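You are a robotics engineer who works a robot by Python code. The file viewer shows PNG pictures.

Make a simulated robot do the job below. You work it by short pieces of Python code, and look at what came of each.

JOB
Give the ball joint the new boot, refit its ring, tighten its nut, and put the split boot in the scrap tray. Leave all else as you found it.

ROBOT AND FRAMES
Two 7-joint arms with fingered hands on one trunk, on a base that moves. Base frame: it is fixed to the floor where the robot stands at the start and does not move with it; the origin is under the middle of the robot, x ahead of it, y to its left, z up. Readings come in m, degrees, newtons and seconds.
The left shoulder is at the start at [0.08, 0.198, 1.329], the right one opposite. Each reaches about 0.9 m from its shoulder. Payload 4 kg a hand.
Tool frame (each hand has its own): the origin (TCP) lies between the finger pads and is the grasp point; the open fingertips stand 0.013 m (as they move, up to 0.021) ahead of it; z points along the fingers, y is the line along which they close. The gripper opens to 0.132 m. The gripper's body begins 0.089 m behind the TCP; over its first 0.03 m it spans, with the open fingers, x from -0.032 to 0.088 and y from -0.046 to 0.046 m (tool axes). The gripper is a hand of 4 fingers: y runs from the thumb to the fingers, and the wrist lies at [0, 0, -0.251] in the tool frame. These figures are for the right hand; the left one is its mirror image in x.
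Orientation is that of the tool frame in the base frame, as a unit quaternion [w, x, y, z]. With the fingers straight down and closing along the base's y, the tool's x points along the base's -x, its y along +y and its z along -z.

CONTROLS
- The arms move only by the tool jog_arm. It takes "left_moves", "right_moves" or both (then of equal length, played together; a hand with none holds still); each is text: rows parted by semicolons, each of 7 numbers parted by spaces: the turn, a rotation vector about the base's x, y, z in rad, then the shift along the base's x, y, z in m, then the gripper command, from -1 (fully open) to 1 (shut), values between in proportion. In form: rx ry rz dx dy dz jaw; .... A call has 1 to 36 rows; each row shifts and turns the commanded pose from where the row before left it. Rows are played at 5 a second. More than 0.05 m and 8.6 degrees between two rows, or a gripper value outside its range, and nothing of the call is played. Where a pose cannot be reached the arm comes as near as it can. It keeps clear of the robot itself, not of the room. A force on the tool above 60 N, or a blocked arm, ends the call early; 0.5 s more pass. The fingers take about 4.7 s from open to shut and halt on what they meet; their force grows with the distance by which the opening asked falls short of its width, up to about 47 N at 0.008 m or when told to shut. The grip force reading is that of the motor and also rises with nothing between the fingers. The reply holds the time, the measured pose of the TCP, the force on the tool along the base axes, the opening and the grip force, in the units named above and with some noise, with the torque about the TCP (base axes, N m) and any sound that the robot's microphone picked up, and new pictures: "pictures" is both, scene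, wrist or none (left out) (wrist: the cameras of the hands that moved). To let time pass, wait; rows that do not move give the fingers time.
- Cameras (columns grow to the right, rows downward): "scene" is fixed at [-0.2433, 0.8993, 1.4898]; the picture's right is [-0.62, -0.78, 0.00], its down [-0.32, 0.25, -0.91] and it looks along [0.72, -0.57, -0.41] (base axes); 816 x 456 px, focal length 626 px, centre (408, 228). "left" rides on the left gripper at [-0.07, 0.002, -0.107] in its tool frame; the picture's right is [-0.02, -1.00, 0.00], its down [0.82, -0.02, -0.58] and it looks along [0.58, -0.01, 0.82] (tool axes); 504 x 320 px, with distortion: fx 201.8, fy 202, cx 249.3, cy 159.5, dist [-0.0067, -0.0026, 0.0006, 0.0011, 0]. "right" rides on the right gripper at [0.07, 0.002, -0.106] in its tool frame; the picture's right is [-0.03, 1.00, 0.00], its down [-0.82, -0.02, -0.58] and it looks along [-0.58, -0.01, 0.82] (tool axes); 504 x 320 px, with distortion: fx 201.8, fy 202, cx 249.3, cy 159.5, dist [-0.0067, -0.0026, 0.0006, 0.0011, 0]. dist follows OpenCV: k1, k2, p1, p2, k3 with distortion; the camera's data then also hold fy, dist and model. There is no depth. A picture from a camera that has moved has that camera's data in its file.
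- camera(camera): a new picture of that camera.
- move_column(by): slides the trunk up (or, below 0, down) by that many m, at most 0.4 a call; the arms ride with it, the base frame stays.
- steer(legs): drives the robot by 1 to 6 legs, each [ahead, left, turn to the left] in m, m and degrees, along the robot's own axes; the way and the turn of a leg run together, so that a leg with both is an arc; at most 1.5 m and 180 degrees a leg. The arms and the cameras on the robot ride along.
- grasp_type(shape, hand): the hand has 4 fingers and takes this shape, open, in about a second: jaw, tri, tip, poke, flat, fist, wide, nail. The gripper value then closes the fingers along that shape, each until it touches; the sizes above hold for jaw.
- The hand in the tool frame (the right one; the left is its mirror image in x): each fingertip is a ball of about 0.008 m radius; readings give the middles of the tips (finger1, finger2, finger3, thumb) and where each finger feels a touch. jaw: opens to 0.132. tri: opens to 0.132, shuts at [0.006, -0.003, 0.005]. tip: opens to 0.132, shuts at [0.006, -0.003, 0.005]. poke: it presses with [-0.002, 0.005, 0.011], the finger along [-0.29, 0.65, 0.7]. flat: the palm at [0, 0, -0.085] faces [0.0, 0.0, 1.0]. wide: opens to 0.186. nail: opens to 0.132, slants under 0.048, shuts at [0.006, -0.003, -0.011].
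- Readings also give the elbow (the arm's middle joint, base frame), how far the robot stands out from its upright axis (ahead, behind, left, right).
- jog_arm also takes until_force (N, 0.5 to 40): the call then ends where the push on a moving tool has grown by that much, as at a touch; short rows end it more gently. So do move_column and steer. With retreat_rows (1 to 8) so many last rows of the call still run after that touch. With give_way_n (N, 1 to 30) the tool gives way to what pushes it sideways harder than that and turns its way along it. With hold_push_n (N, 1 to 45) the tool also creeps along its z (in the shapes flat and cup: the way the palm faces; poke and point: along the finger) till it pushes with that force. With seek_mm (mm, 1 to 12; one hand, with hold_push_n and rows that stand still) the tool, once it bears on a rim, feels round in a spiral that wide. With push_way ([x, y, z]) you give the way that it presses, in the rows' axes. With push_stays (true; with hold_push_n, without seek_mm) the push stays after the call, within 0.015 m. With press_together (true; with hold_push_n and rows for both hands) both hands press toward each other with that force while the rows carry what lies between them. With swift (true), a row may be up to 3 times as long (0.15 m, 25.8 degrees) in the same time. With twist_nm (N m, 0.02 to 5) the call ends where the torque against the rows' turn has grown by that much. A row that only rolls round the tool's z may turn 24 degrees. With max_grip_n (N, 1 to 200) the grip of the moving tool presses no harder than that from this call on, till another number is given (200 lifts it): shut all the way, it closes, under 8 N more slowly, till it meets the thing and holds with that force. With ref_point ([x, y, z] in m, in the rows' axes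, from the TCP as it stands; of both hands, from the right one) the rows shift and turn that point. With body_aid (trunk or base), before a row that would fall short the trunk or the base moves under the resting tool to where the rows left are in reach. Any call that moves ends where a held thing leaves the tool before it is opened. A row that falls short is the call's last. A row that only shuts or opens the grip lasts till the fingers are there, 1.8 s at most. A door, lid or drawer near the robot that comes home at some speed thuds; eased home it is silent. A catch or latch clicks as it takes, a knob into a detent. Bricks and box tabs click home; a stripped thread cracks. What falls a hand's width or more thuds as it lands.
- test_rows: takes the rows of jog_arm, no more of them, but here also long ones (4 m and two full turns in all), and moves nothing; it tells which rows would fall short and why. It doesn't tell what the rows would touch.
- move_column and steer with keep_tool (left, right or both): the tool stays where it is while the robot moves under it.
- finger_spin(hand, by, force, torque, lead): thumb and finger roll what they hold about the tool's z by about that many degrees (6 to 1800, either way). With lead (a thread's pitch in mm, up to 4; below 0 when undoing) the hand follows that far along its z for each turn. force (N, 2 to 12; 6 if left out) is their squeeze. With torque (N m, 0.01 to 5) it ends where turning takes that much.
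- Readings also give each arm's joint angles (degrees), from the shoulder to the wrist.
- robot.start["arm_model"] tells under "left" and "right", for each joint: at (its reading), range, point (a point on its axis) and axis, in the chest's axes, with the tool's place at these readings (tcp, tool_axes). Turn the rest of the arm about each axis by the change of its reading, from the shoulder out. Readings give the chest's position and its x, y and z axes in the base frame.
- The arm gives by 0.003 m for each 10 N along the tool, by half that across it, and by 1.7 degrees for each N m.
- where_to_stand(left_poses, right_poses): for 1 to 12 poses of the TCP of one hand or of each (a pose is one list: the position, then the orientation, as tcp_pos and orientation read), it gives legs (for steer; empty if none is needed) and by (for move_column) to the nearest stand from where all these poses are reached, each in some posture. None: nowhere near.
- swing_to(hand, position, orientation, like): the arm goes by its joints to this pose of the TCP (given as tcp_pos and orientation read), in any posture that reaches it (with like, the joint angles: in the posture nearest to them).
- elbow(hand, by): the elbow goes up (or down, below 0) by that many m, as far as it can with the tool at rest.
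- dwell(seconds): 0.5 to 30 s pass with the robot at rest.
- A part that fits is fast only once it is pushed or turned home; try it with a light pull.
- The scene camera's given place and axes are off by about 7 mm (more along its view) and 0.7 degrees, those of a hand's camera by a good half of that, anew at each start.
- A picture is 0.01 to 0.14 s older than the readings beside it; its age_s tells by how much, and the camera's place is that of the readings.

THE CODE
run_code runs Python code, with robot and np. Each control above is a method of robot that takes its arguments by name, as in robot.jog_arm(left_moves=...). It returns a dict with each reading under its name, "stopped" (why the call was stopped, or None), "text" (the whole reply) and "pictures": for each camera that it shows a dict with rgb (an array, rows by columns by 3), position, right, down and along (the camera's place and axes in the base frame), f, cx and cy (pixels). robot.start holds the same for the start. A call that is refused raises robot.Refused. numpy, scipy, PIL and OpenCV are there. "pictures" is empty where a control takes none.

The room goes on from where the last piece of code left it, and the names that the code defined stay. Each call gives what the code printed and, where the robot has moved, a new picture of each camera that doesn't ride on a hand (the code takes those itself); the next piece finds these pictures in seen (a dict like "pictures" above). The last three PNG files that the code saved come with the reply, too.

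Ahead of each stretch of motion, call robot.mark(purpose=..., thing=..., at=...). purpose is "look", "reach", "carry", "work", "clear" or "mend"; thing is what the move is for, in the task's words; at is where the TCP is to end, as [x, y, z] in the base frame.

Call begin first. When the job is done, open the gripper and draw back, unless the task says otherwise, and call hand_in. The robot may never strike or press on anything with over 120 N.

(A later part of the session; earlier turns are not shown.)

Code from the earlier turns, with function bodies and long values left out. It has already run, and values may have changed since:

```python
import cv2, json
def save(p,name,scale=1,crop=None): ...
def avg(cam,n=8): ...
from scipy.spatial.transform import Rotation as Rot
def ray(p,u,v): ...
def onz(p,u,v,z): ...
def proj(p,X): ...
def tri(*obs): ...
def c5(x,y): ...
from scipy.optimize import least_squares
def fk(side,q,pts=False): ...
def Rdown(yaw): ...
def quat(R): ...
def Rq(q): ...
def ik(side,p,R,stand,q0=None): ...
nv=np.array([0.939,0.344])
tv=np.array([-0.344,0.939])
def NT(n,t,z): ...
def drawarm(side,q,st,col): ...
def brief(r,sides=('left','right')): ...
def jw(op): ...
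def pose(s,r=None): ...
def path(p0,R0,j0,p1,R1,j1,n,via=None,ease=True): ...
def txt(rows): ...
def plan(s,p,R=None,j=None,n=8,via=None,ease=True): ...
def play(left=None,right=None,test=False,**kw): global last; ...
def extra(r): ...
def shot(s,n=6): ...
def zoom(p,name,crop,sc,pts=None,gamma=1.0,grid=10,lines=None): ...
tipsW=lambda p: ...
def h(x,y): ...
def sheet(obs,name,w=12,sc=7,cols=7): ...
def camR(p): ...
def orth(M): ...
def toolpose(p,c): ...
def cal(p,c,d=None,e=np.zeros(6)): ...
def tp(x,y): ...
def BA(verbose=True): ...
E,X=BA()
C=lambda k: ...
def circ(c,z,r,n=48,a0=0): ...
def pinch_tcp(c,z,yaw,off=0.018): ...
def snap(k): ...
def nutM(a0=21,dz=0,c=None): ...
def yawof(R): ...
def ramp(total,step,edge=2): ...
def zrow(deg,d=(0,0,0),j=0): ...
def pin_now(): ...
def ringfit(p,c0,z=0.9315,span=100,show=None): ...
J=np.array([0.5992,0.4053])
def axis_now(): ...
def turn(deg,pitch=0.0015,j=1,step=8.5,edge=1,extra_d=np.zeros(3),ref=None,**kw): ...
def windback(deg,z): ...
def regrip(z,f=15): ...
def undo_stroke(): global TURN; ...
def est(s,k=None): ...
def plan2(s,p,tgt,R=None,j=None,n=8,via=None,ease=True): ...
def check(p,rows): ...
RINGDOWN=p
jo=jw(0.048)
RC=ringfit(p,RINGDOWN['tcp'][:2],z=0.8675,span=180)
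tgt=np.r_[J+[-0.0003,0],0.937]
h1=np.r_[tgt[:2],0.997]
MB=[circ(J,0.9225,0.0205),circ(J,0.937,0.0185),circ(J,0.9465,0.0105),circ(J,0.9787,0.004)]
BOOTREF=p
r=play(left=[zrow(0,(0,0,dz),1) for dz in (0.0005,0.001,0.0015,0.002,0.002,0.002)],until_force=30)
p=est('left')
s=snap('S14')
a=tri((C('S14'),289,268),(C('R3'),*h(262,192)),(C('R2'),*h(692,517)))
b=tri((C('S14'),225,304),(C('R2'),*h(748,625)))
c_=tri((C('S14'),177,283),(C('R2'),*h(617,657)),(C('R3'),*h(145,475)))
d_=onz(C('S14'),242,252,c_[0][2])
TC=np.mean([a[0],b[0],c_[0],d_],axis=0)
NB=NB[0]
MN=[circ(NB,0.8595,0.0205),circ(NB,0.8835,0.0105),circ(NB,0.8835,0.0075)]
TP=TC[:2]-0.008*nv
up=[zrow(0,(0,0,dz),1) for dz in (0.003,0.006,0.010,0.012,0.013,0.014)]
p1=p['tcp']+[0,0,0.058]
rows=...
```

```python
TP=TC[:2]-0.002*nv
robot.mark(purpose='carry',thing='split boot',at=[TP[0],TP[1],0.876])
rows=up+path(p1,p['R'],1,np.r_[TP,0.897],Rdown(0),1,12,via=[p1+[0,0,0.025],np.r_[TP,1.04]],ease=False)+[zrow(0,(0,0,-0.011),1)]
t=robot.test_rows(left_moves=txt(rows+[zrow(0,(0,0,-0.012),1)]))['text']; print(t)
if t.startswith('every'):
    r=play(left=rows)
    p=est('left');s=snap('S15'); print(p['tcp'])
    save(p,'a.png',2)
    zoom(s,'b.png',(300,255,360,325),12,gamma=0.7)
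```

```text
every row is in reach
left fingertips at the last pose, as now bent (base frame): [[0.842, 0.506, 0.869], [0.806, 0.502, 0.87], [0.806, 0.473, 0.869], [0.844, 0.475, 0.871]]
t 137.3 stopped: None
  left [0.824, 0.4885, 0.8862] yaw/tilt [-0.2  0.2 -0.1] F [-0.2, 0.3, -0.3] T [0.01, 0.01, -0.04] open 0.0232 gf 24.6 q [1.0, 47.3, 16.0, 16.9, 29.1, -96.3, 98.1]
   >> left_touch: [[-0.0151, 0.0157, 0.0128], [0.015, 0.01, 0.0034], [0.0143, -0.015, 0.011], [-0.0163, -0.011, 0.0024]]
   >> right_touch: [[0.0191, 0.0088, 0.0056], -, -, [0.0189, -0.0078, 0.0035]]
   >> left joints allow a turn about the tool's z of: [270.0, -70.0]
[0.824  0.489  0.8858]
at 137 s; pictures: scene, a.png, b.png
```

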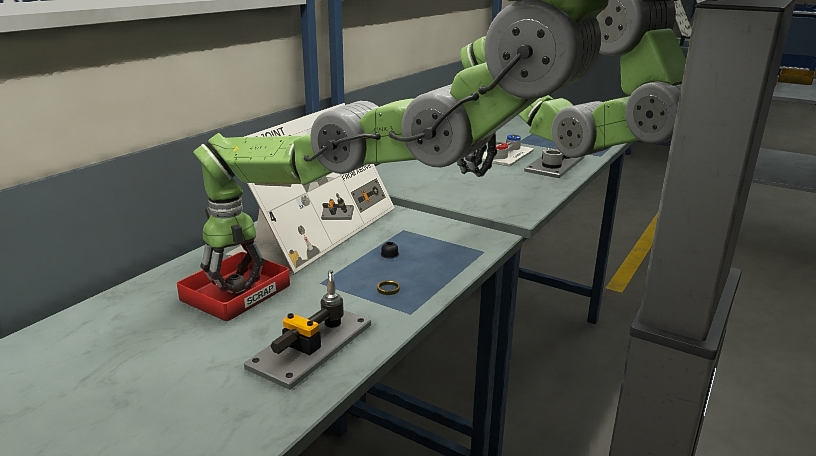

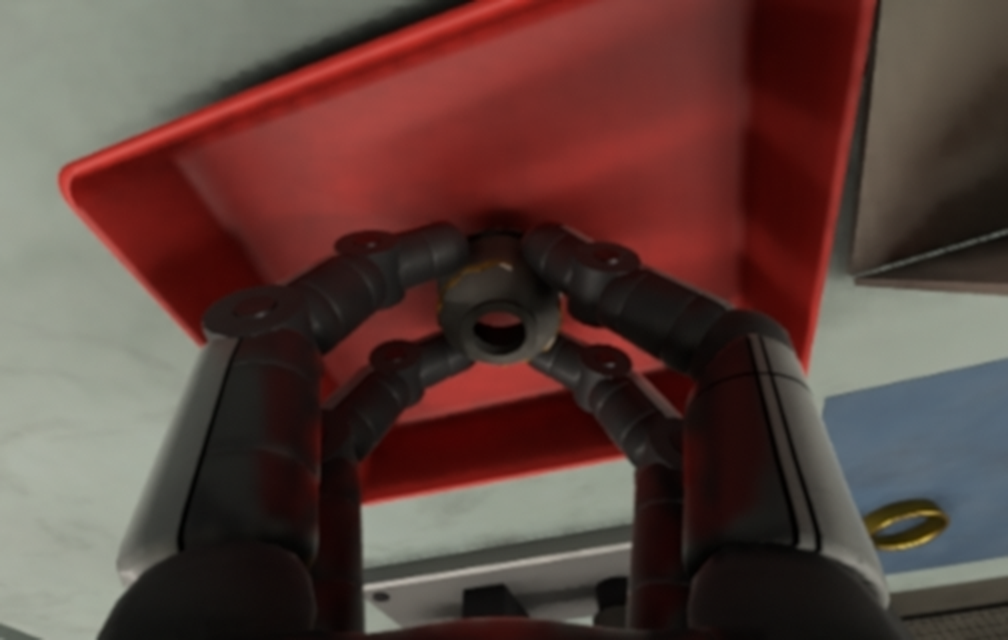

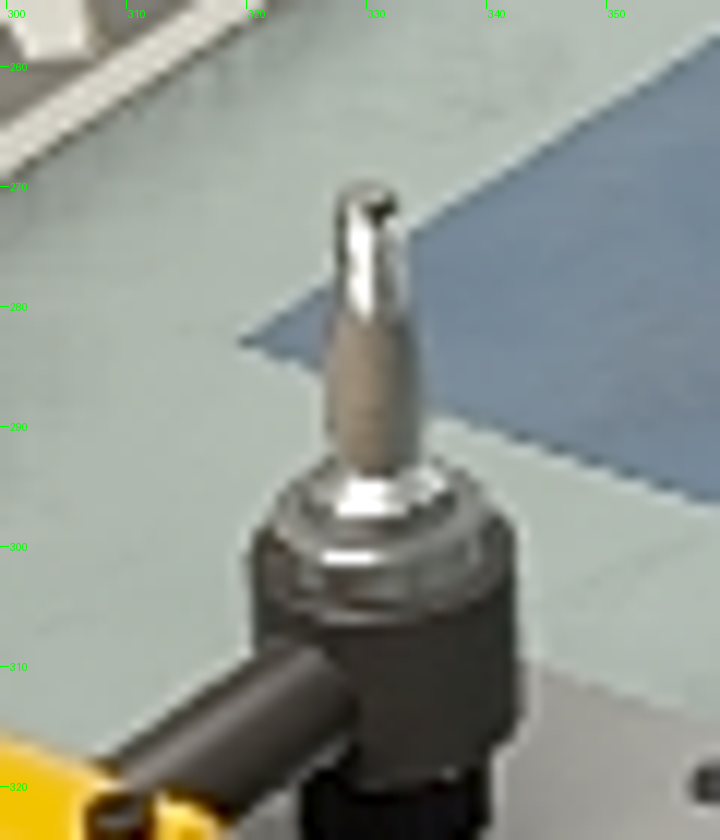

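```python
r=play(left=[zrow(0,(0,0,-dz),1) for dz in [0.003,0.003]+[0.0015]*7],until_force=3)
robot.mark(purpose='clear',thing='split boot',at=[TP[0],TP[1],0.92])
jo=jw(0.042)
r=play(left=[zrow(0,j=jo),zrow(0,(0,0,0.005),jo),zrow(0,(0,0,0.012),jo),zrow(0,(0,0,0.015),jo),zrow(0,(0,0,0.015),jo)])
p=est('left'); save(p,'a.png',2)
NB=np.array([0.7857,0.1423])
h1=np.r_[NB,0.915]
rows=plan2('left',p,h1,Rdown(-45),jw(0.046),14,via=[NT(0.93,0.175,0.99),NT(0.76,0.15,1.0),np.r_[NB,1.0]])
HAND=np.array([[x,y,z] for x in(-.03,.03) for y,z in((-.04,.013),(.04,.013),(-.075,-.04),(.075,-.04))]+[[x,y,-0.09] for x in(-.09,.04) for y in (-.046,.046)])
def board_clear(p,rows):
    P=p['tcp'].copy();R=p['R'].copy();out=[]
    B=np.array([X['bl']+a*(X['br']-X['bl'])+b*(X['tr']-X['br']) for a in np.linspace(0,1,40) for b in np.linspace(0,1,30)])
    Sd=np.array([np.r_[J,z] for z in np.linspace(0.9,0.98,9)])
    for w in rows:
        P=P+w[3:6];R=Rot.from_rotvec(w[:3]).as_matrix()@R; H=HAND@R.T+P
        out.append((round(float(np.linalg.norm(H[:,None]-B,axis=2).min()),3),round(float(np.linalg.norm(H[:,None]-Sd,axis=2).min()),3),round(float(P[2]),3)))
    print(out)
board_clear(p,rows); play(left=rows,test=True)
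```

```text
t 138.8 stopped: stopped in row 5 (left hand): the force on the tool changed by as much as was asked; the commanded pose now lies on the row's line, as far along as the tool got
  left [0.8254, 0.4896, 0.878] yaw/tilt [-0.2  0.2  0. ] F [0.0, 0.2, 0.7] T [0.05, 0.0, 0.01] open 0.0232 gf 23.7 q [1.0, 49.3, 12.7, 16.5, 28.1, -94.0, 97.2]
   >> left_touch: [[-0.0145, 0.015, 0.0125], [0.0149, 0.0094, 0.0046], [0.0138, -0.0152, 0.0111], [-0.0163, -0.0111, 0.0032]]
   >> right_touch: [[0.0189, 0.009, 0.0053], -, -, [0.0188, -0.0084, 0.0045]]
   >> left joints allow a turn about the tool's z of: [270.0, -70.0]
   >> stopped in row 5 (left hand): the force on the tool changed by as much as was asked; the commanded pose now lies on the row's line, as far along as the tool got
t 141.1 stopped: None
  left [0.8232, 0.4877, 0.924] yaw/tilt [-0.3  0.1  0. ] F [0.0, -0.8, 0.7] T [0.01, -0.01, 0.02] open 0.0422 gf 0.0 q [1.0, 40.9, 28.7, 17.0, 32.9, -104.7, 101.9]
   >> right_touch: [[0.019, 0.0093, 0.0056], -, -, [0.019, -0.0079, 0.0039]]
   >> left joints allow a turn about the tool's z of: [280.0, -70.0]
[(0.037, 0.186, 0.941), (0.036, 0.169, 0.957), (0.054, 0.152, 0.97), (0.078, 0.134, 0.979), (0.074, 0.126, 0.984), (0.083, 0.132, 0.987), (0.088, 0.14, 0.987), (0.098, 0.157, 0.985), (0.104, 0.183, 0.98), (0.106, 0.212, 0.973), (0.105, 0.24, 0.963), (0.099, 0.261, 0.949), (0.091, 0.275, 0.932), (0.082, 0.279, 0.915)]
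every row is in reach
left fingertips at the last pose, as now bent (base frame): [[0.819, 0.151, 0.911], [0.794, 0.177, 0.91], [0.753, 0.135, 0.911], [0.778, 0.11, 0.911]]
at 141 s; pictures: scene, a.png
```

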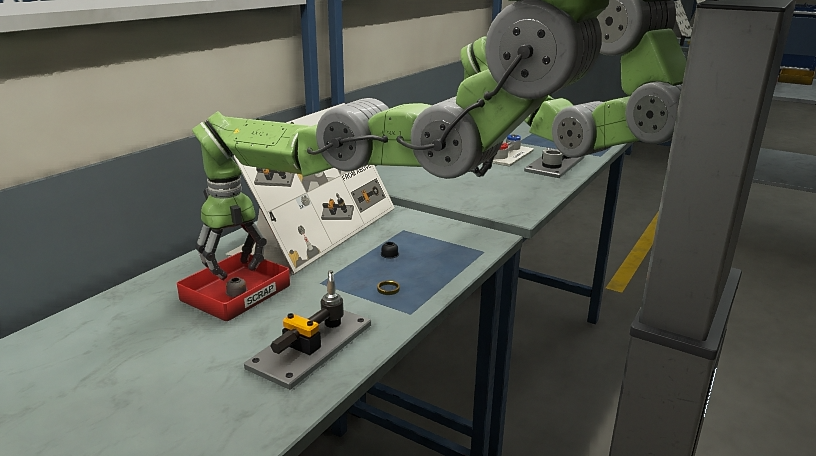

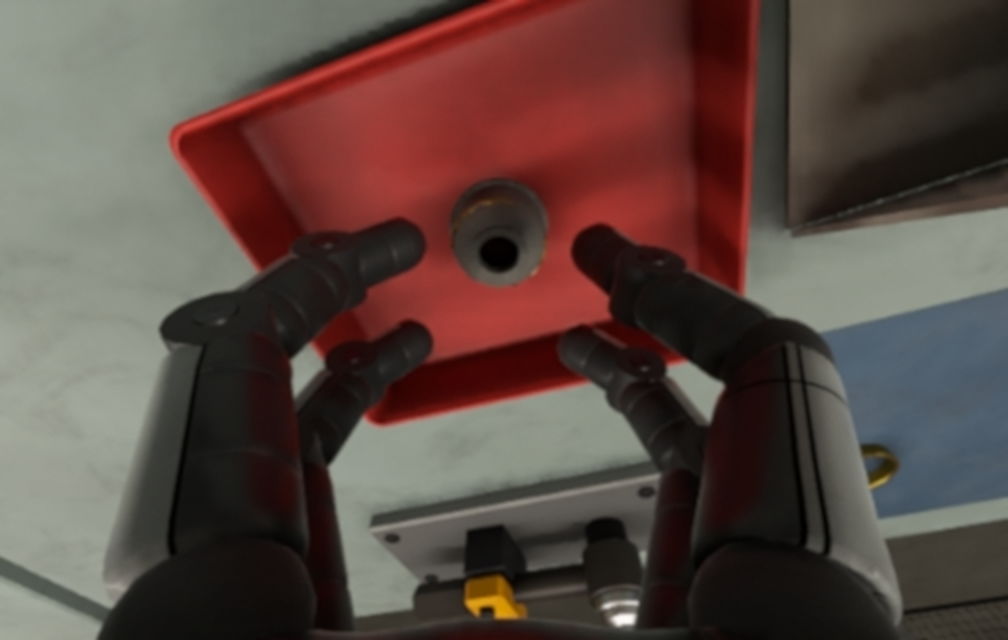

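```python
robot.mark(purpose='reach',thing='new boot',at=[NB[0],NB[1],0.875])
r=play(left=rows)
p=est('left'); print(p['tcp'])
def bootM(c,z0): return [circ(c,z0+0.001,0.0205),circ(c,z0+0.0255,0.0105),circ(c,z0+0.0255,0.0075)]
zoom(p,'a.png',(200,80,300,170),9,lines=[proj(p,m) for m in bootM(NB,0.8595)],gamma=0.55)
```

```text
t 144.8 stopped: None
  left [0.7842, 0.1417, 0.9161] yaw/tilt [-44.7  -0.1  -0.1] F [0.0, -0.8, 0.3] T [0.04, 0.02, 0.03] open 0.0446 gf 0.1 q [-35.1, 17.0, 51.5, 24.1, 37.0, -112.8, 97.4]
   >> right_touch: [[0.0182, 0.0088, 0.0051], -, -, [0.0185, -0.0083, 0.0033]]
   >> left joints allow a turn about the tool's z of: [280.0, -80.0]
[0.7856 0.1416 0.9162]
at 145 s; pictures: scene, a.png
```

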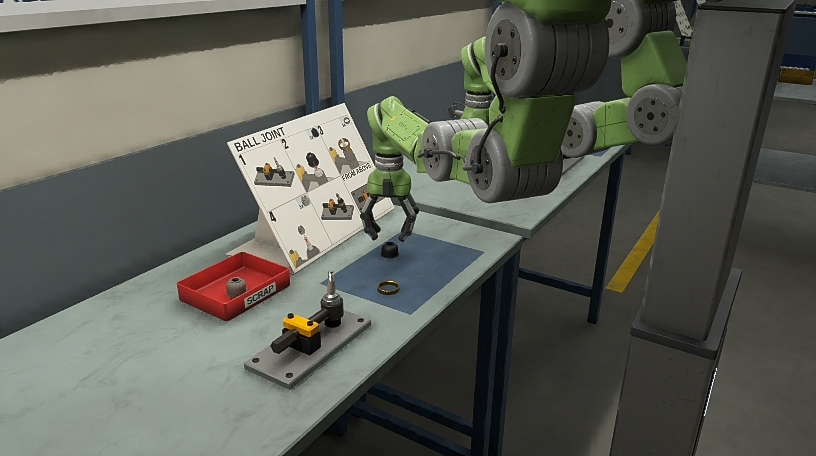

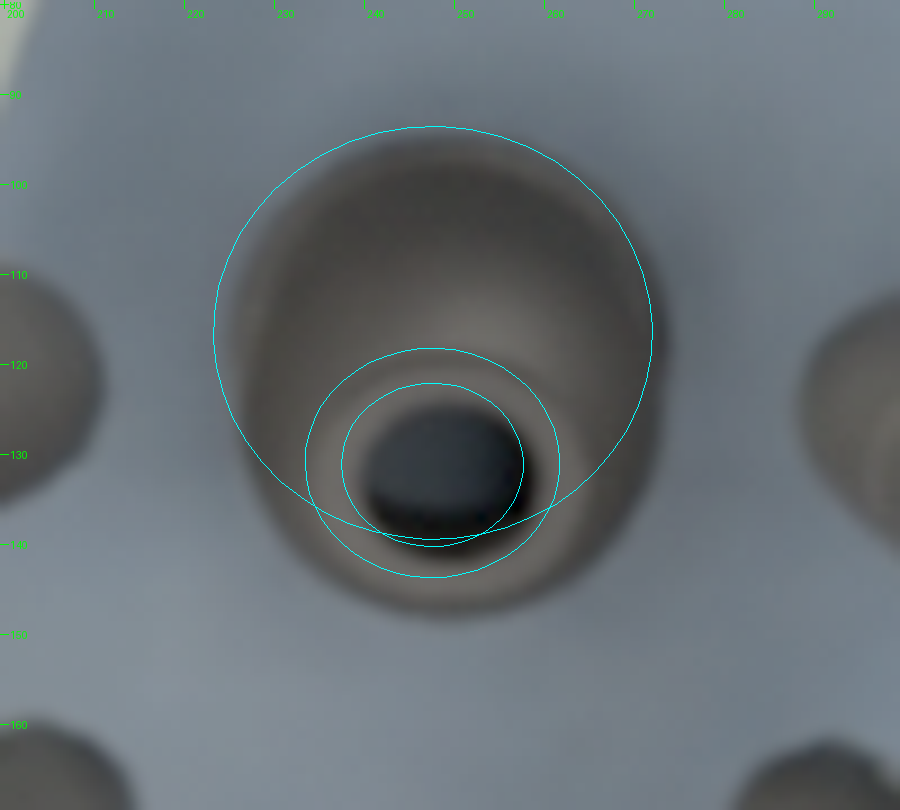

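```python
NB=NB+(onz(p,249.4,133.1,0.885)-onz(p,247.5,131.2,0.885))[:2]; print(NB)
r=play(left=plan2('left',p,np.r_[NB,0.8758],None,jw(0.038),6))
p=est('left'); print(p['tcp'])
zoom(p,'a.png',(190,100,310,200),8,pts=proj(p,tipsW(p)),lines=[proj(p,m) for m in bootM(p['tcp'],0.8595)],gamma=0.55)
```

```text
[0.7836 0.1423]
t 146.4 stopped: None
  left [0.784, 0.1431, 0.8763] yaw/tilt [-44.7  -0.1  -0.1] F [0.4, -1.0, 1.1] T [0.02, -0.01, 0.01] open 0.0366 gf 0.1 q [-35.0, 18.5, 45.1, 23.9, 33.4, -105.6, 93.7]
   >> right_touch: [[0.0199, 0.009, 0.0052], -, -, [0.0191, -0.0082, 0.0038]]
   >> left joints allow a turn about the tool's z of: [270.0, -80.0]
[0.7841 0.1436 0.8763]
at 146 s; pictures: scene, a.png
```

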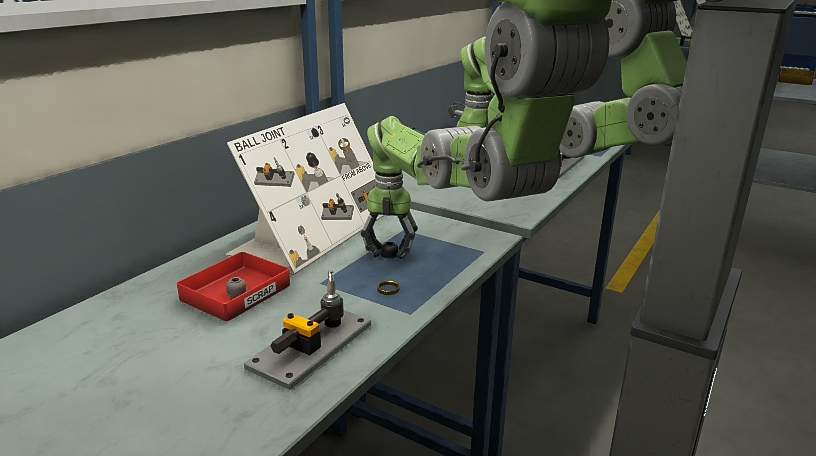

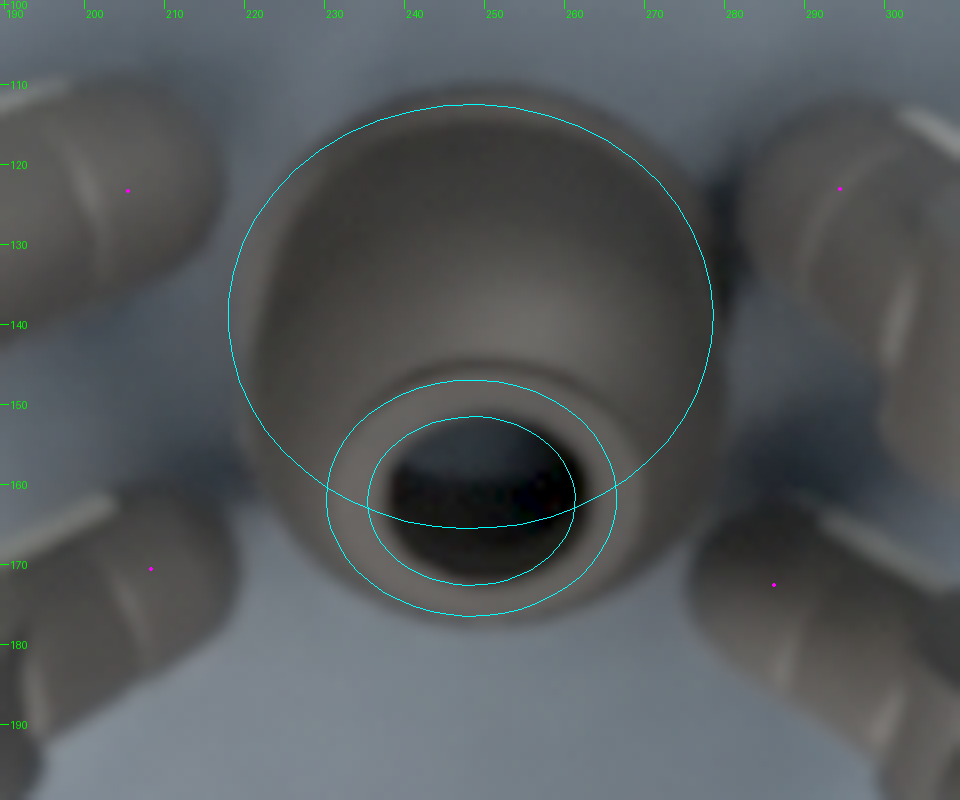

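```python
r=play(left=[zrow(0,(-0.0003,-0.0007,-0.0004),jw(0.031)),zrow(0,j=1),zrow(0,j=1)],max_grip_n=24); print(r['left_fingertips'])
p=est('left'); print(p['tcp']); NEWG=p
zoom(p,'c.png',(190,100,310,200),7,lines=[proj(p,m) for m in bootM(p['tcp'],0.8595)],gamma=0.55)
JL=np.array([0.5987,0.4053])
if r['left_gripper_force']>12 and 0.018<r['left_opening']<0.03:
    robot.mark(purpose='carry',thing='new boot',at=[JL[0],JL[1],0.938])
    h1=np.r_[JL,1.004]
    rows=plan2('left',p,h1,Rdown(-35),1,16,via=[p['tcp']+[0,0,0.13],h1+[0.03,-0.04,0.03],h1+[0,0,0.025]])
    check(p,rows)
    r=play(left=rows); print(r['left_fingertips'])
    p=est('left');s=snap('S16'); print(p['tcp'])
    zoom(p,'a.png',(170,30,330,200),6,pts=proj(p,np.array([X[k] for k in ('s1','s3','s4','k1','k2')])),lines=[proj(p,m) for m in bootM(p['tcp'],p['tcp'][2]-0.0163)+[circ(JL,0.921,0.0198)]],gamma=0.6)
    zoom(s,'b.png',(290,225,370,315),10,gamma=0.6)
```

```text
t 148.6 stopped: None
  left [0.7849, 0.1425, 0.8748] yaw/tilt [-44.7  -0.1  -0. ] F [0.2, 0.2, 1.1] T [0.02, -0.03, 0.0] open 0.0169 gf 23.7 q [-35.1, 18.6, 44.9, 23.9, 33.3, -105.5, 93.7]
   >> left_mean force: [0.31, -0.05, 1.01]
   >> left_touch: [[-0.0138, 0.0153, 0.0125], [0.0141, 0.0119, 0.0122], [0.0137, -0.0138, 0.0136], [-0.0171, -0.0102, 0.0039]]
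   >> right_mean force: [0.02, 0.1, 0.01]
   >> right_touch: [[0.0187, 0.009, 0.0052], -, -, [0.0188, -0.0079, 0.0041]]
   >> left joints allow a turn about the tool's z of: [270.0, -80.0]
[[-0.0186, 0.0173, 0.0048], [0.0181, 0.0159, 0.0046], [0.0185, -0.0163, 0.005], [-0.0198, -0.013, 0.0042]]
[0.785  0.1433 0.8755]
at 149 s; pictures: scene, c.png
```

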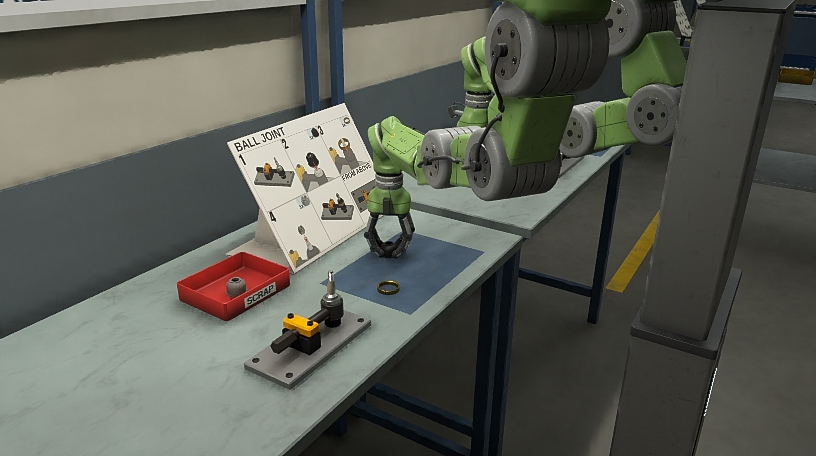

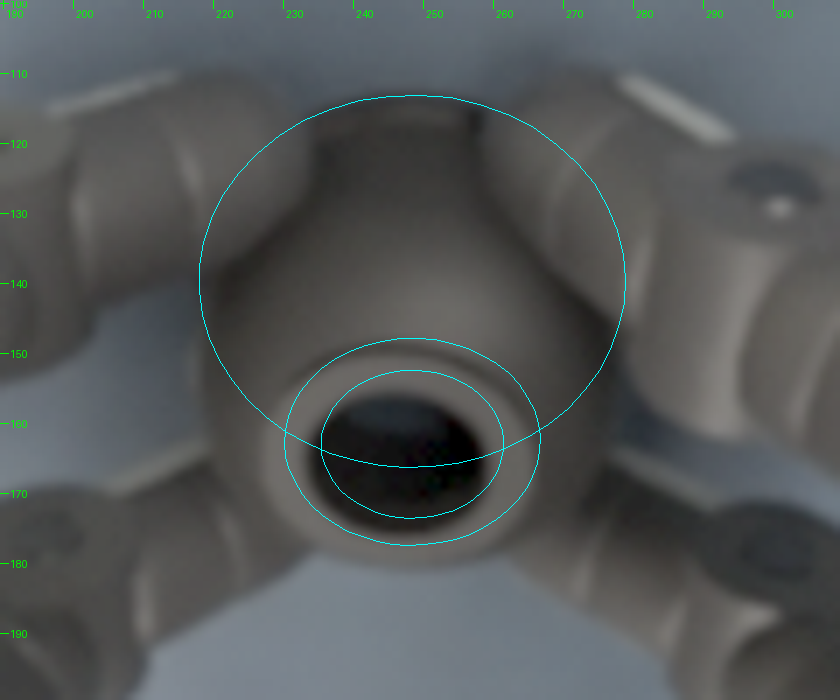

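```python
def intool(p,u,v,zt): return p['R'].T@(onz(p,u,v,p['tcp'][2]-zt)-p['tcp'])
bo=intool(p,246.2,165.8,-0.0095); print(bo); bo[2]=0
robot.mark(purpose='carry',thing='new boot',at=[JL[0],JL[1],0.938])
h1=np.r_[JL,1.004]-Rdown(-35)@bo
rows=plan2('left',p,h1,Rdown(-35),1,16,via=[p['tcp']+[0,0,0.13],h1+[0.03,-0.04,0.03],h1+[0,0,0.025]])
check(p,rows)
r=play(left=rows); print(r['left_fingertips'])
p=est('left');s=snap('S16'); print(p['tcp'])
bc=p['tcp']+p['R']@bo
zoom(p,'a.png',(170,30,330,200),6,pts=proj(p,np.array([X[k] for k in ('s1','s3','s4','k1','k2')])),lines=[proj(p,m) for m in bootM(bc,p['tcp'][2]-0.016)+[circ(JL,0.921,0.0198)]],gamma=0.6)
zoom(s,'b.png',(290,225,370,315),10,gamma=0.6,lines=[proj(s,m) for m in bootM(bc,p['tcp'][2]-0.016)])
```

```text
[ 0.0018  0.0013 -0.0095]
radial mm / z [(319, 0.89), (314, 0.907), (303, 0.926), (287, 0.944), (266, 0.961), (241, 0.975), (214, 0.987), (185, 0.998), (156, 1.006), (127, 1.012), (99, 1.017), (72, 1.02), (48, 1.021), (26, 1.02), (9, 1.015), (2, 1.004)]
t 152.4 stopped: None
  left [0.5991, 0.4024, 1.0043] yaw/tilt [-35.3  -0.2  -0.1] F [-0.3, -0.1, 0.1] T [-0.02, -0.02, -0.01] open 0.0167 gf 23.7 q [1.1, -41.0, 93.0, 58.6, 56.4, -142.9, 89.9]
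   >> left_touch: [[-0.0152, 0.0135, 0.0101], [0.0143, 0.0114, 0.012], [0.0145, -0.01, 0.0039], [-0.0182, -0.0103, 0.0038]]
   >> right_touch: [[0.0198, 0.0085, 0.0046], -, -, [0.0187, -0.008, 0.0047]]
   >> left joints allow a turn about the tool's z of: [280.0, -80.0]
[[-0.0186, 0.0173, 0.0048], [0.0174, 0.0141, 0.0048], [0.0181, -0.0111, 0.0032], [-0.0209, -0.0116, 0.0029]]
[0.5997 0.4033 1.0046]
at 152 s; pictures: scene, a.png, b.png
```

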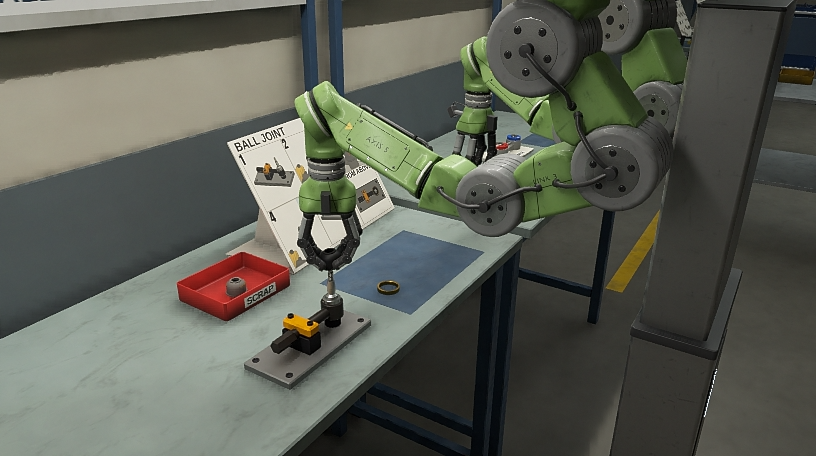

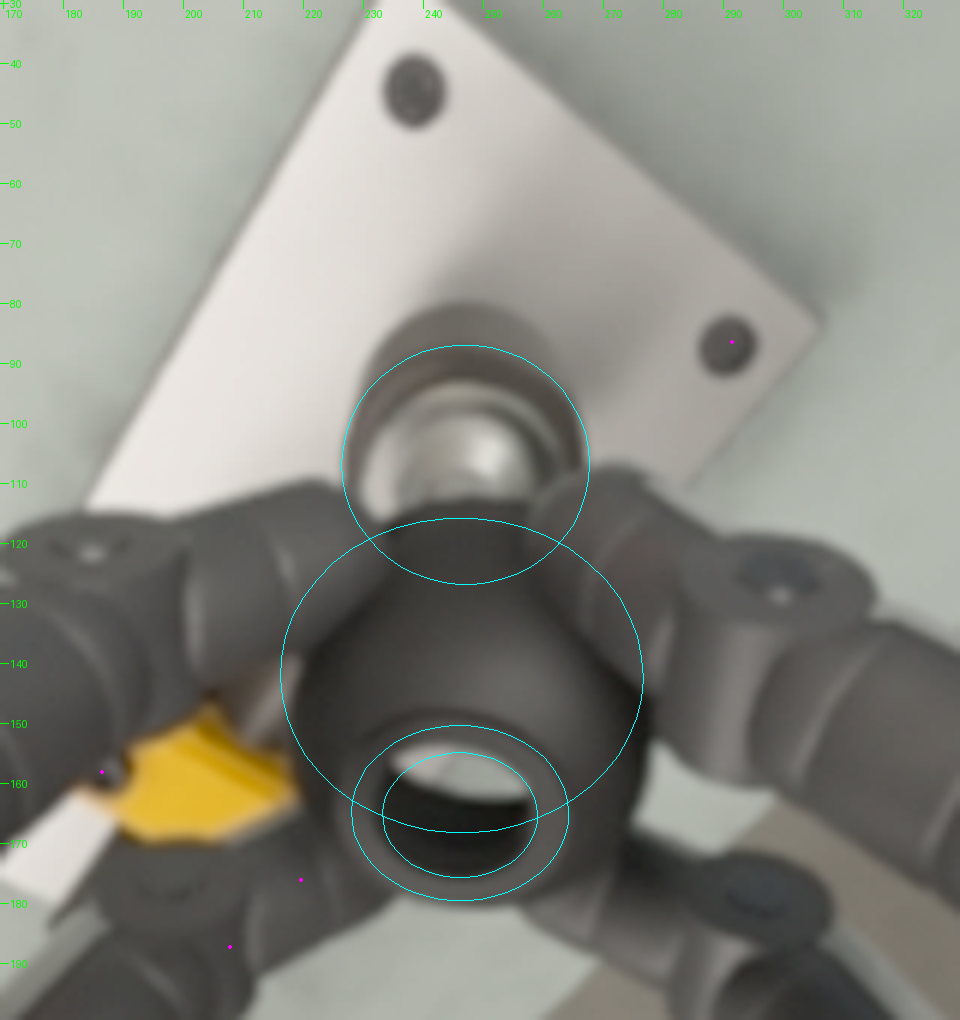

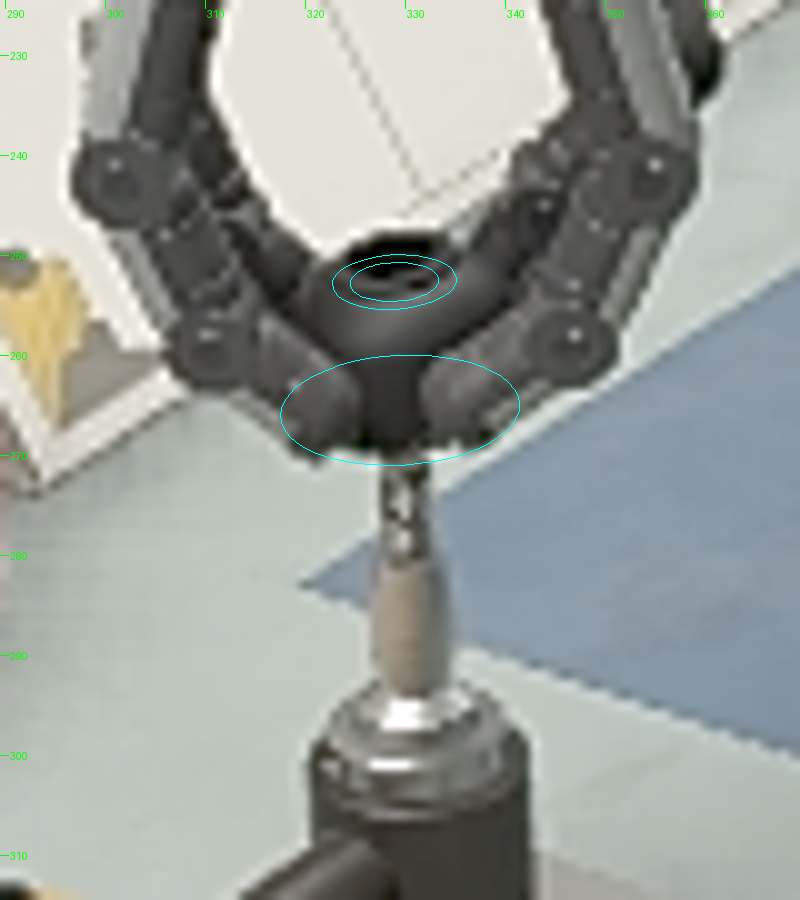

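```python
zoom(p,'a.png',(210,105,285,190),12,gamma=0.5,grid=5)
zoom(s,'b.png',(312,242,348,276),24,gamma=0.45,grid=5)
zoom(BOOTREF,'c.png',(210,105,285,190),12,gamma=0.6,grid=5)
```

```text
at 152 s; pictures: a.png, b.png, c.png
```

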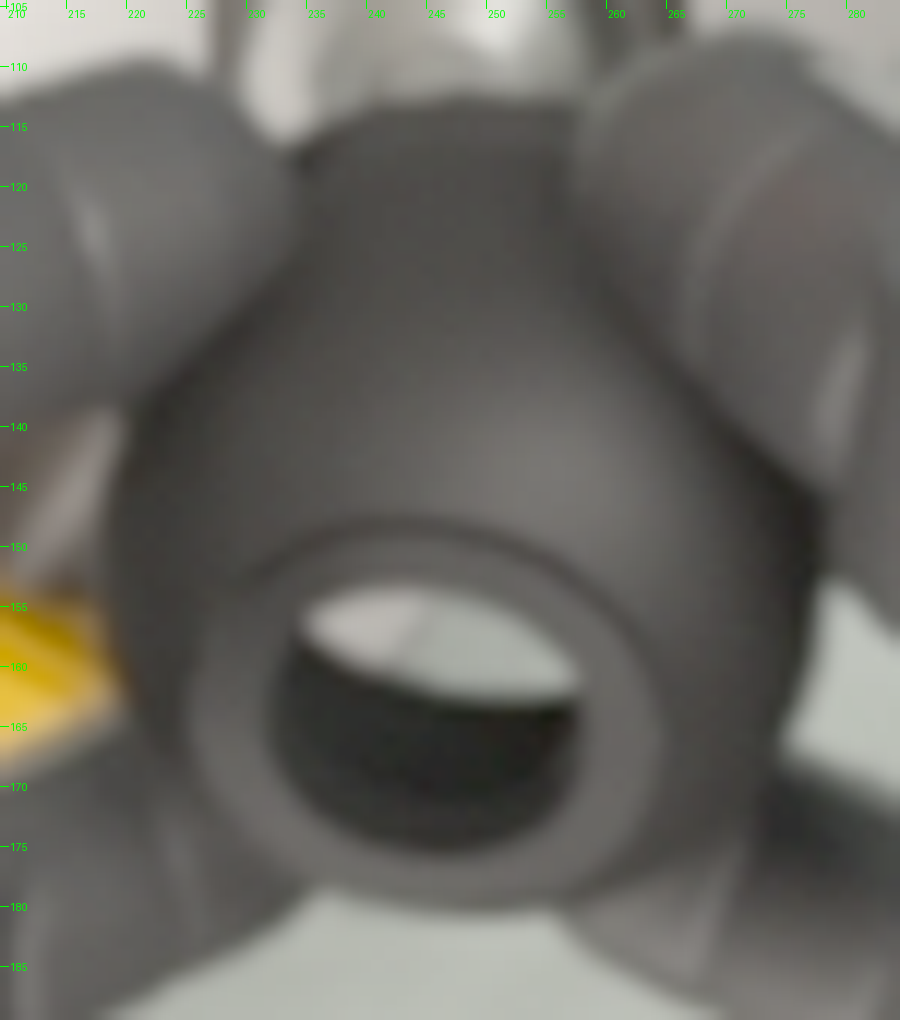

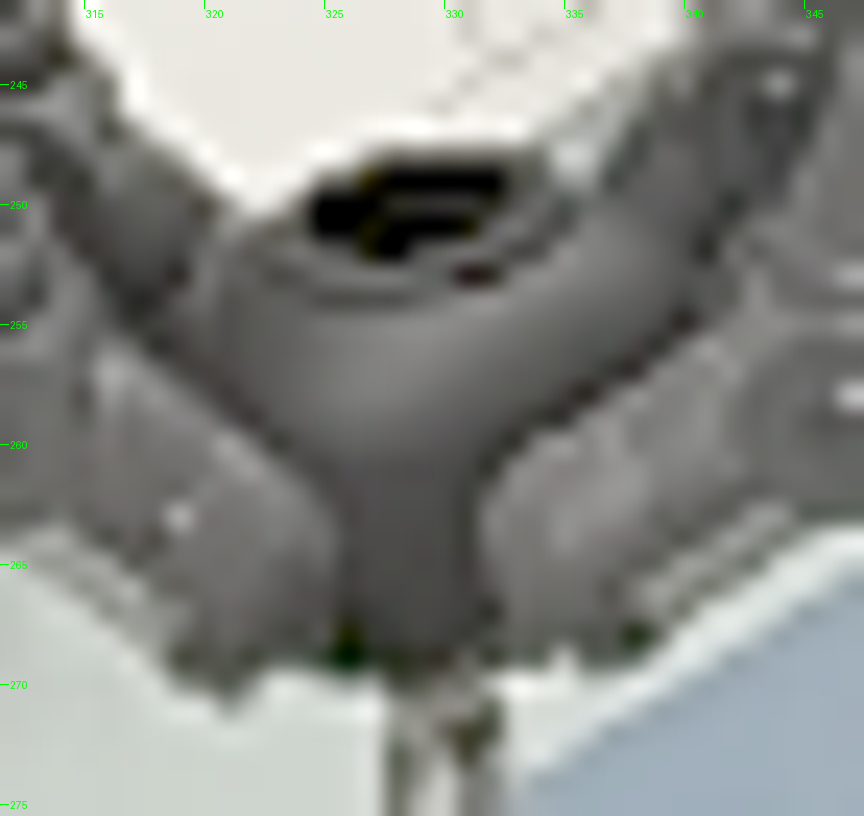

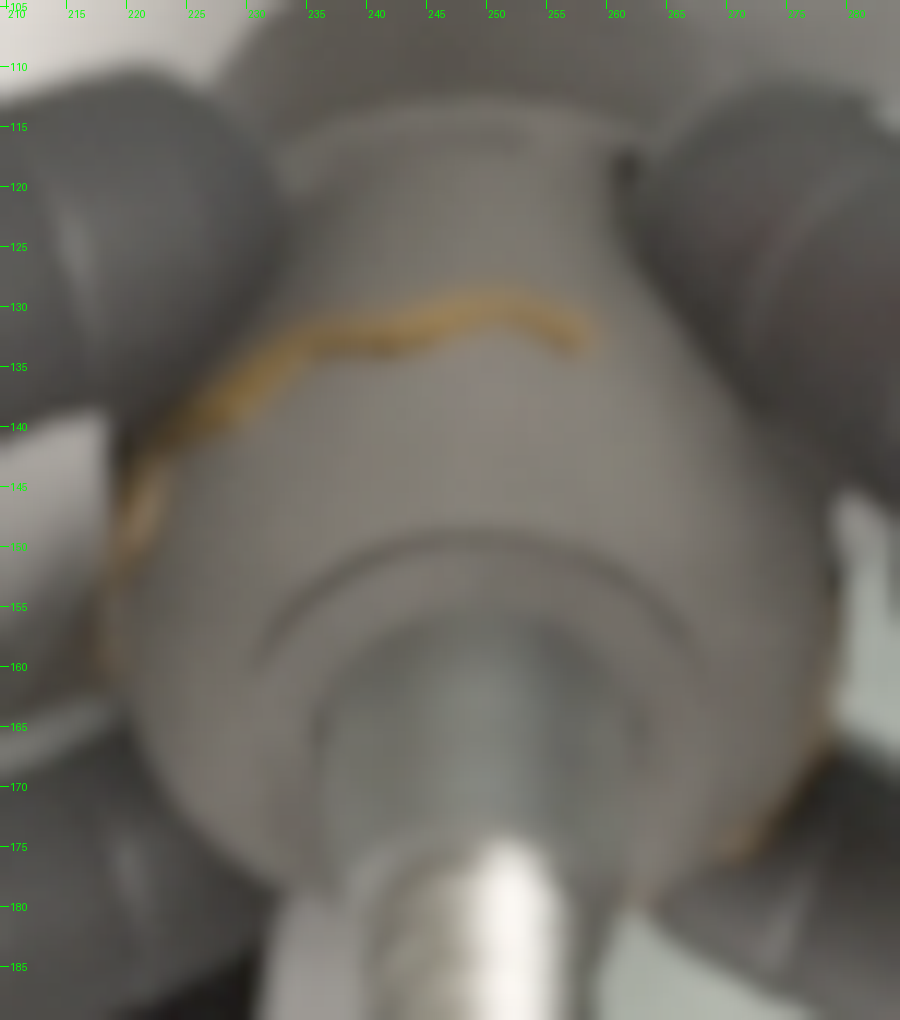

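```python
w=lambda L:np.array([(210+x/12-.5,105+y/12-.5) for x,y in L]); sw=lambda L:np.array([(312+x/24-.5,242+y/24-.5) for x,y in L])
def fitboot(items,c0,x0=(0.0075,0.011,0.0155,0.0205,0.0255)):
    def circles(x):
        Rb=Rot.from_rotvec([x[3],x[4],0]).as_matrix(); H=x[9]
        return {k:circ((0,0),hh,rr,360)@Rb.T+x[:3] for k,(hh,rr) in dict(hole=(H,x[5]),collar=(H,x[6]),inner=(0,x[7]),lip=(0,x[8]),ctr=(H,1e-6)).items()},Rb
    def f(x):
        Cc,_=circles(x); res=[]
        for cam,k,pts,wt in items:
            uv=proj(cam,Cc[k])
            if k=='ctr': res+=list((uv[0]-pts[0])*wt)
            else: res+=[cv2.pointPolygonTest(uv.astype(np.float32),(float(a),float(b)),True)*wt for a,b in pts]
        return np.r_[res,(x[5:]-x0)/[0.0005,0.0005,0.0015,0.0005,0.0007]*0.4]
    s_=least_squares(f,np.r_[c0,0,0,x0],diff_step=None,x_scale=[.001]*3+[.05]*2+[.001]*5,jac=lambda x:np.array([(f(x+e)-f(x-e))/(2*e.sum()) for e in np.diag([2e-5]*3+[1e-3]*2+[2e-5]*5)]).T)
    Cc,Rb=circles(s_.x); print(s_.x,np.degrees(s_.x[3:5]),'rms',np.sqrt(np.mean(s_.fun**2))); return s_.x,Cc,Rb
items=[(p,'hole',w([(265,715),(300,628),(400,587),(480,598),(545,635),(582,690),(578,765),(530,830),(440,856),(350,838),(285,780)]),1),
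(p,'collar',w([(188,715),(230,605),(400,535),(560,590),(662,745),(600,875),(260,850)]),1),
(p,'inner',w([(305,635),(350,670),(420,693),(500,704),(570,699)]),1),
(p,'lip',w([(310,140),(380,105),(470,96),(560,99)]),1),
(s,'ctr',sw([(408,208)]),1),(s,'lip',sw([(400,670)]),1),(s,'collar',sw([(270,270),(370,287),(480,265),(555,220),(430,143),(310,180)]),1)]
xb,Cc,Rb=fitboot(items,np.r_[bc[:2],0.99])
print('axis in tool',p['R'].T@Rb[:,2],'bottom in tool',p['R'].T@(xb[:3]-p['tcp']))
zoom(p,'a.png',(210,105,285,190),10,gamma=0.5,grid=5,lines=[proj(p,c) for c in Cc.values()])
zoom(s,'b.png',(312,242,348,276),20,gamma=0.45,grid=5,lines=[proj(s,c) for c in Cc.values()])
```

```text
[ 0.5997  0.4017  0.9917 -0.1082  0.0698  0.0077  0.011   0.017   0.0208
  0.0257] [-6.1989  4.0003] rms 0.3787808637995296
axis in tool [ 0.0016  0.1287 -0.9917] bottom in tool [-0.0008 -0.0013  0.0129]
at 152 s; pictures: a.png, b.png
```

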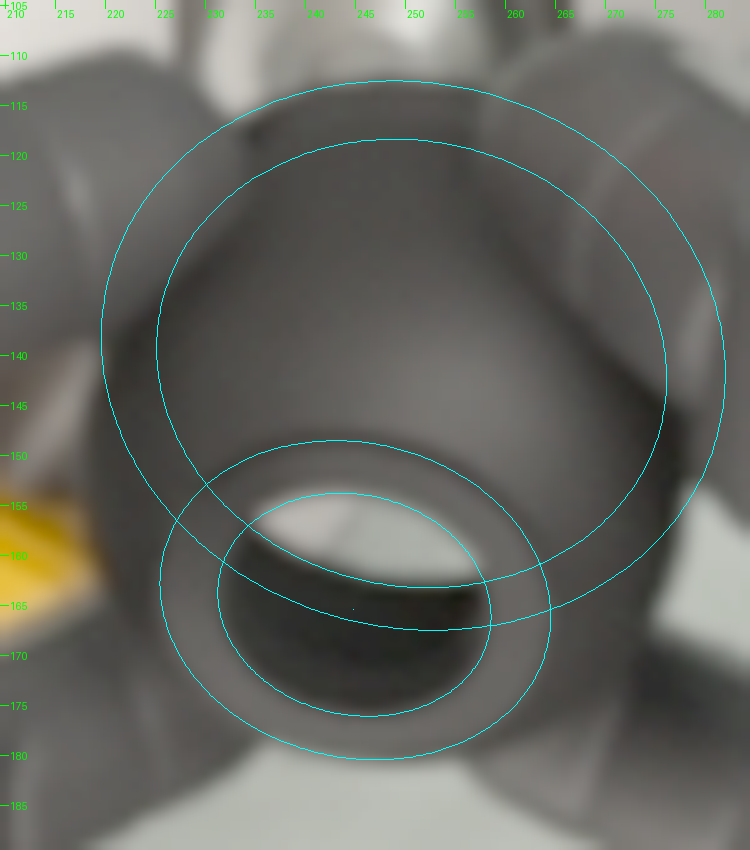

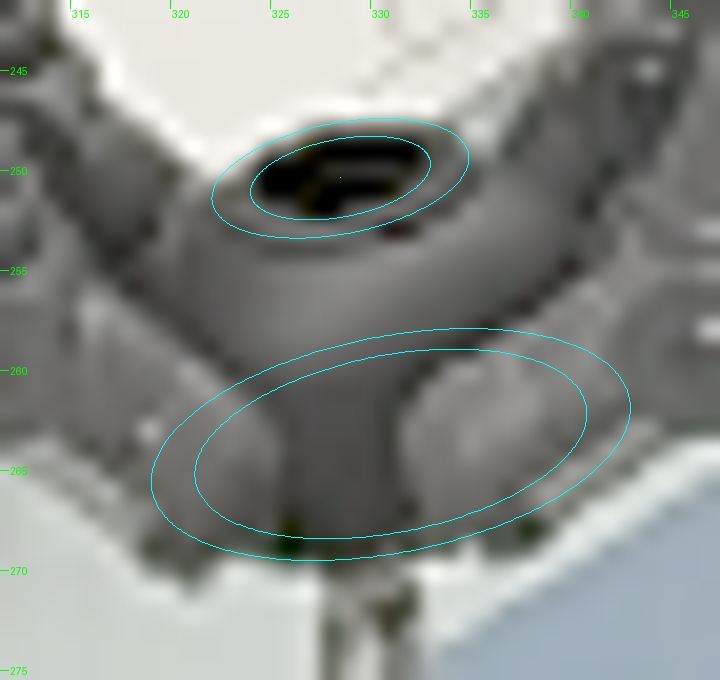

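```python
bt=p['R'].T@(xb[:3]-p['tcp']); Rn=Rb.T@p['R']
JL=np.array([0.5988,0.4054])
t1=np.r_[JL,0.968]-Rn@bt
rows=plan2('left',p,t1,Rn,1,5)+[zrow(0,(0,0,-dz),1) for dz in (0.004,0.004,0.004,0.004,0.004,0.003)]
t=robot.test_rows(left_moves=txt(rows))['text']; print(t)
if t.startswith('every'):
    r=play(left=rows,until_force=4); print(r['left_fingertips'])
    p=est('left');s=snap('S17'); print(p['tcp'],p['tcp']+p['R']@bt)
    zoom(p,'a.png',(210,105,285,190),12,gamma=0.5,grid=5)
    zoom(s,'b.png',(305,255,355,315),15,gamma=0.45,grid=5)
```

```text
every row is in reach
left fingertips at the last pose, as now bent (base frame): [[0.621, 0.409, 0.954], [0.59, 0.427, 0.954], [0.575, 0.406, 0.953], [0.607, 0.383, 0.953]]
t 155.9 stopped: None
  left [0.597, 0.4051, 0.9566] yaw/tilt [-35.1  -4.2   5.9] F [-0.6, 0.4, 0.4] T [0.03, 0.0, -0.01] open 0.0157 gf 16.6 q [-1.7, -42.2, 78.4, 72.6, 41.9, -129.0, 81.7]
   >> left_touch: [[-0.0156, 0.0137, 0.0093], [0.0155, 0.0087, 0.0043], [0.0143, -0.0109, 0.0091], [-0.0171, -0.011, 0.0057]]
   >> right_touch: [[0.0186, 0.0091, 0.0052], -, -, [0.0186, -0.0079, 0.0041]]
   >> left joints allow a turn about the tool's z of: [280.0, -90.0]
[[-0.0182, 0.0156, 0.005], [0.0174, 0.0121, 0.0038], [0.0177, -0.0133, 0.0037], [-0.0207, -0.0128, 0.0037]]
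[0.5965 0.4056 0.9574] [0.5974 0.4054 0.9444]
at 156 s; pictures: scene, a.png, b.png
```

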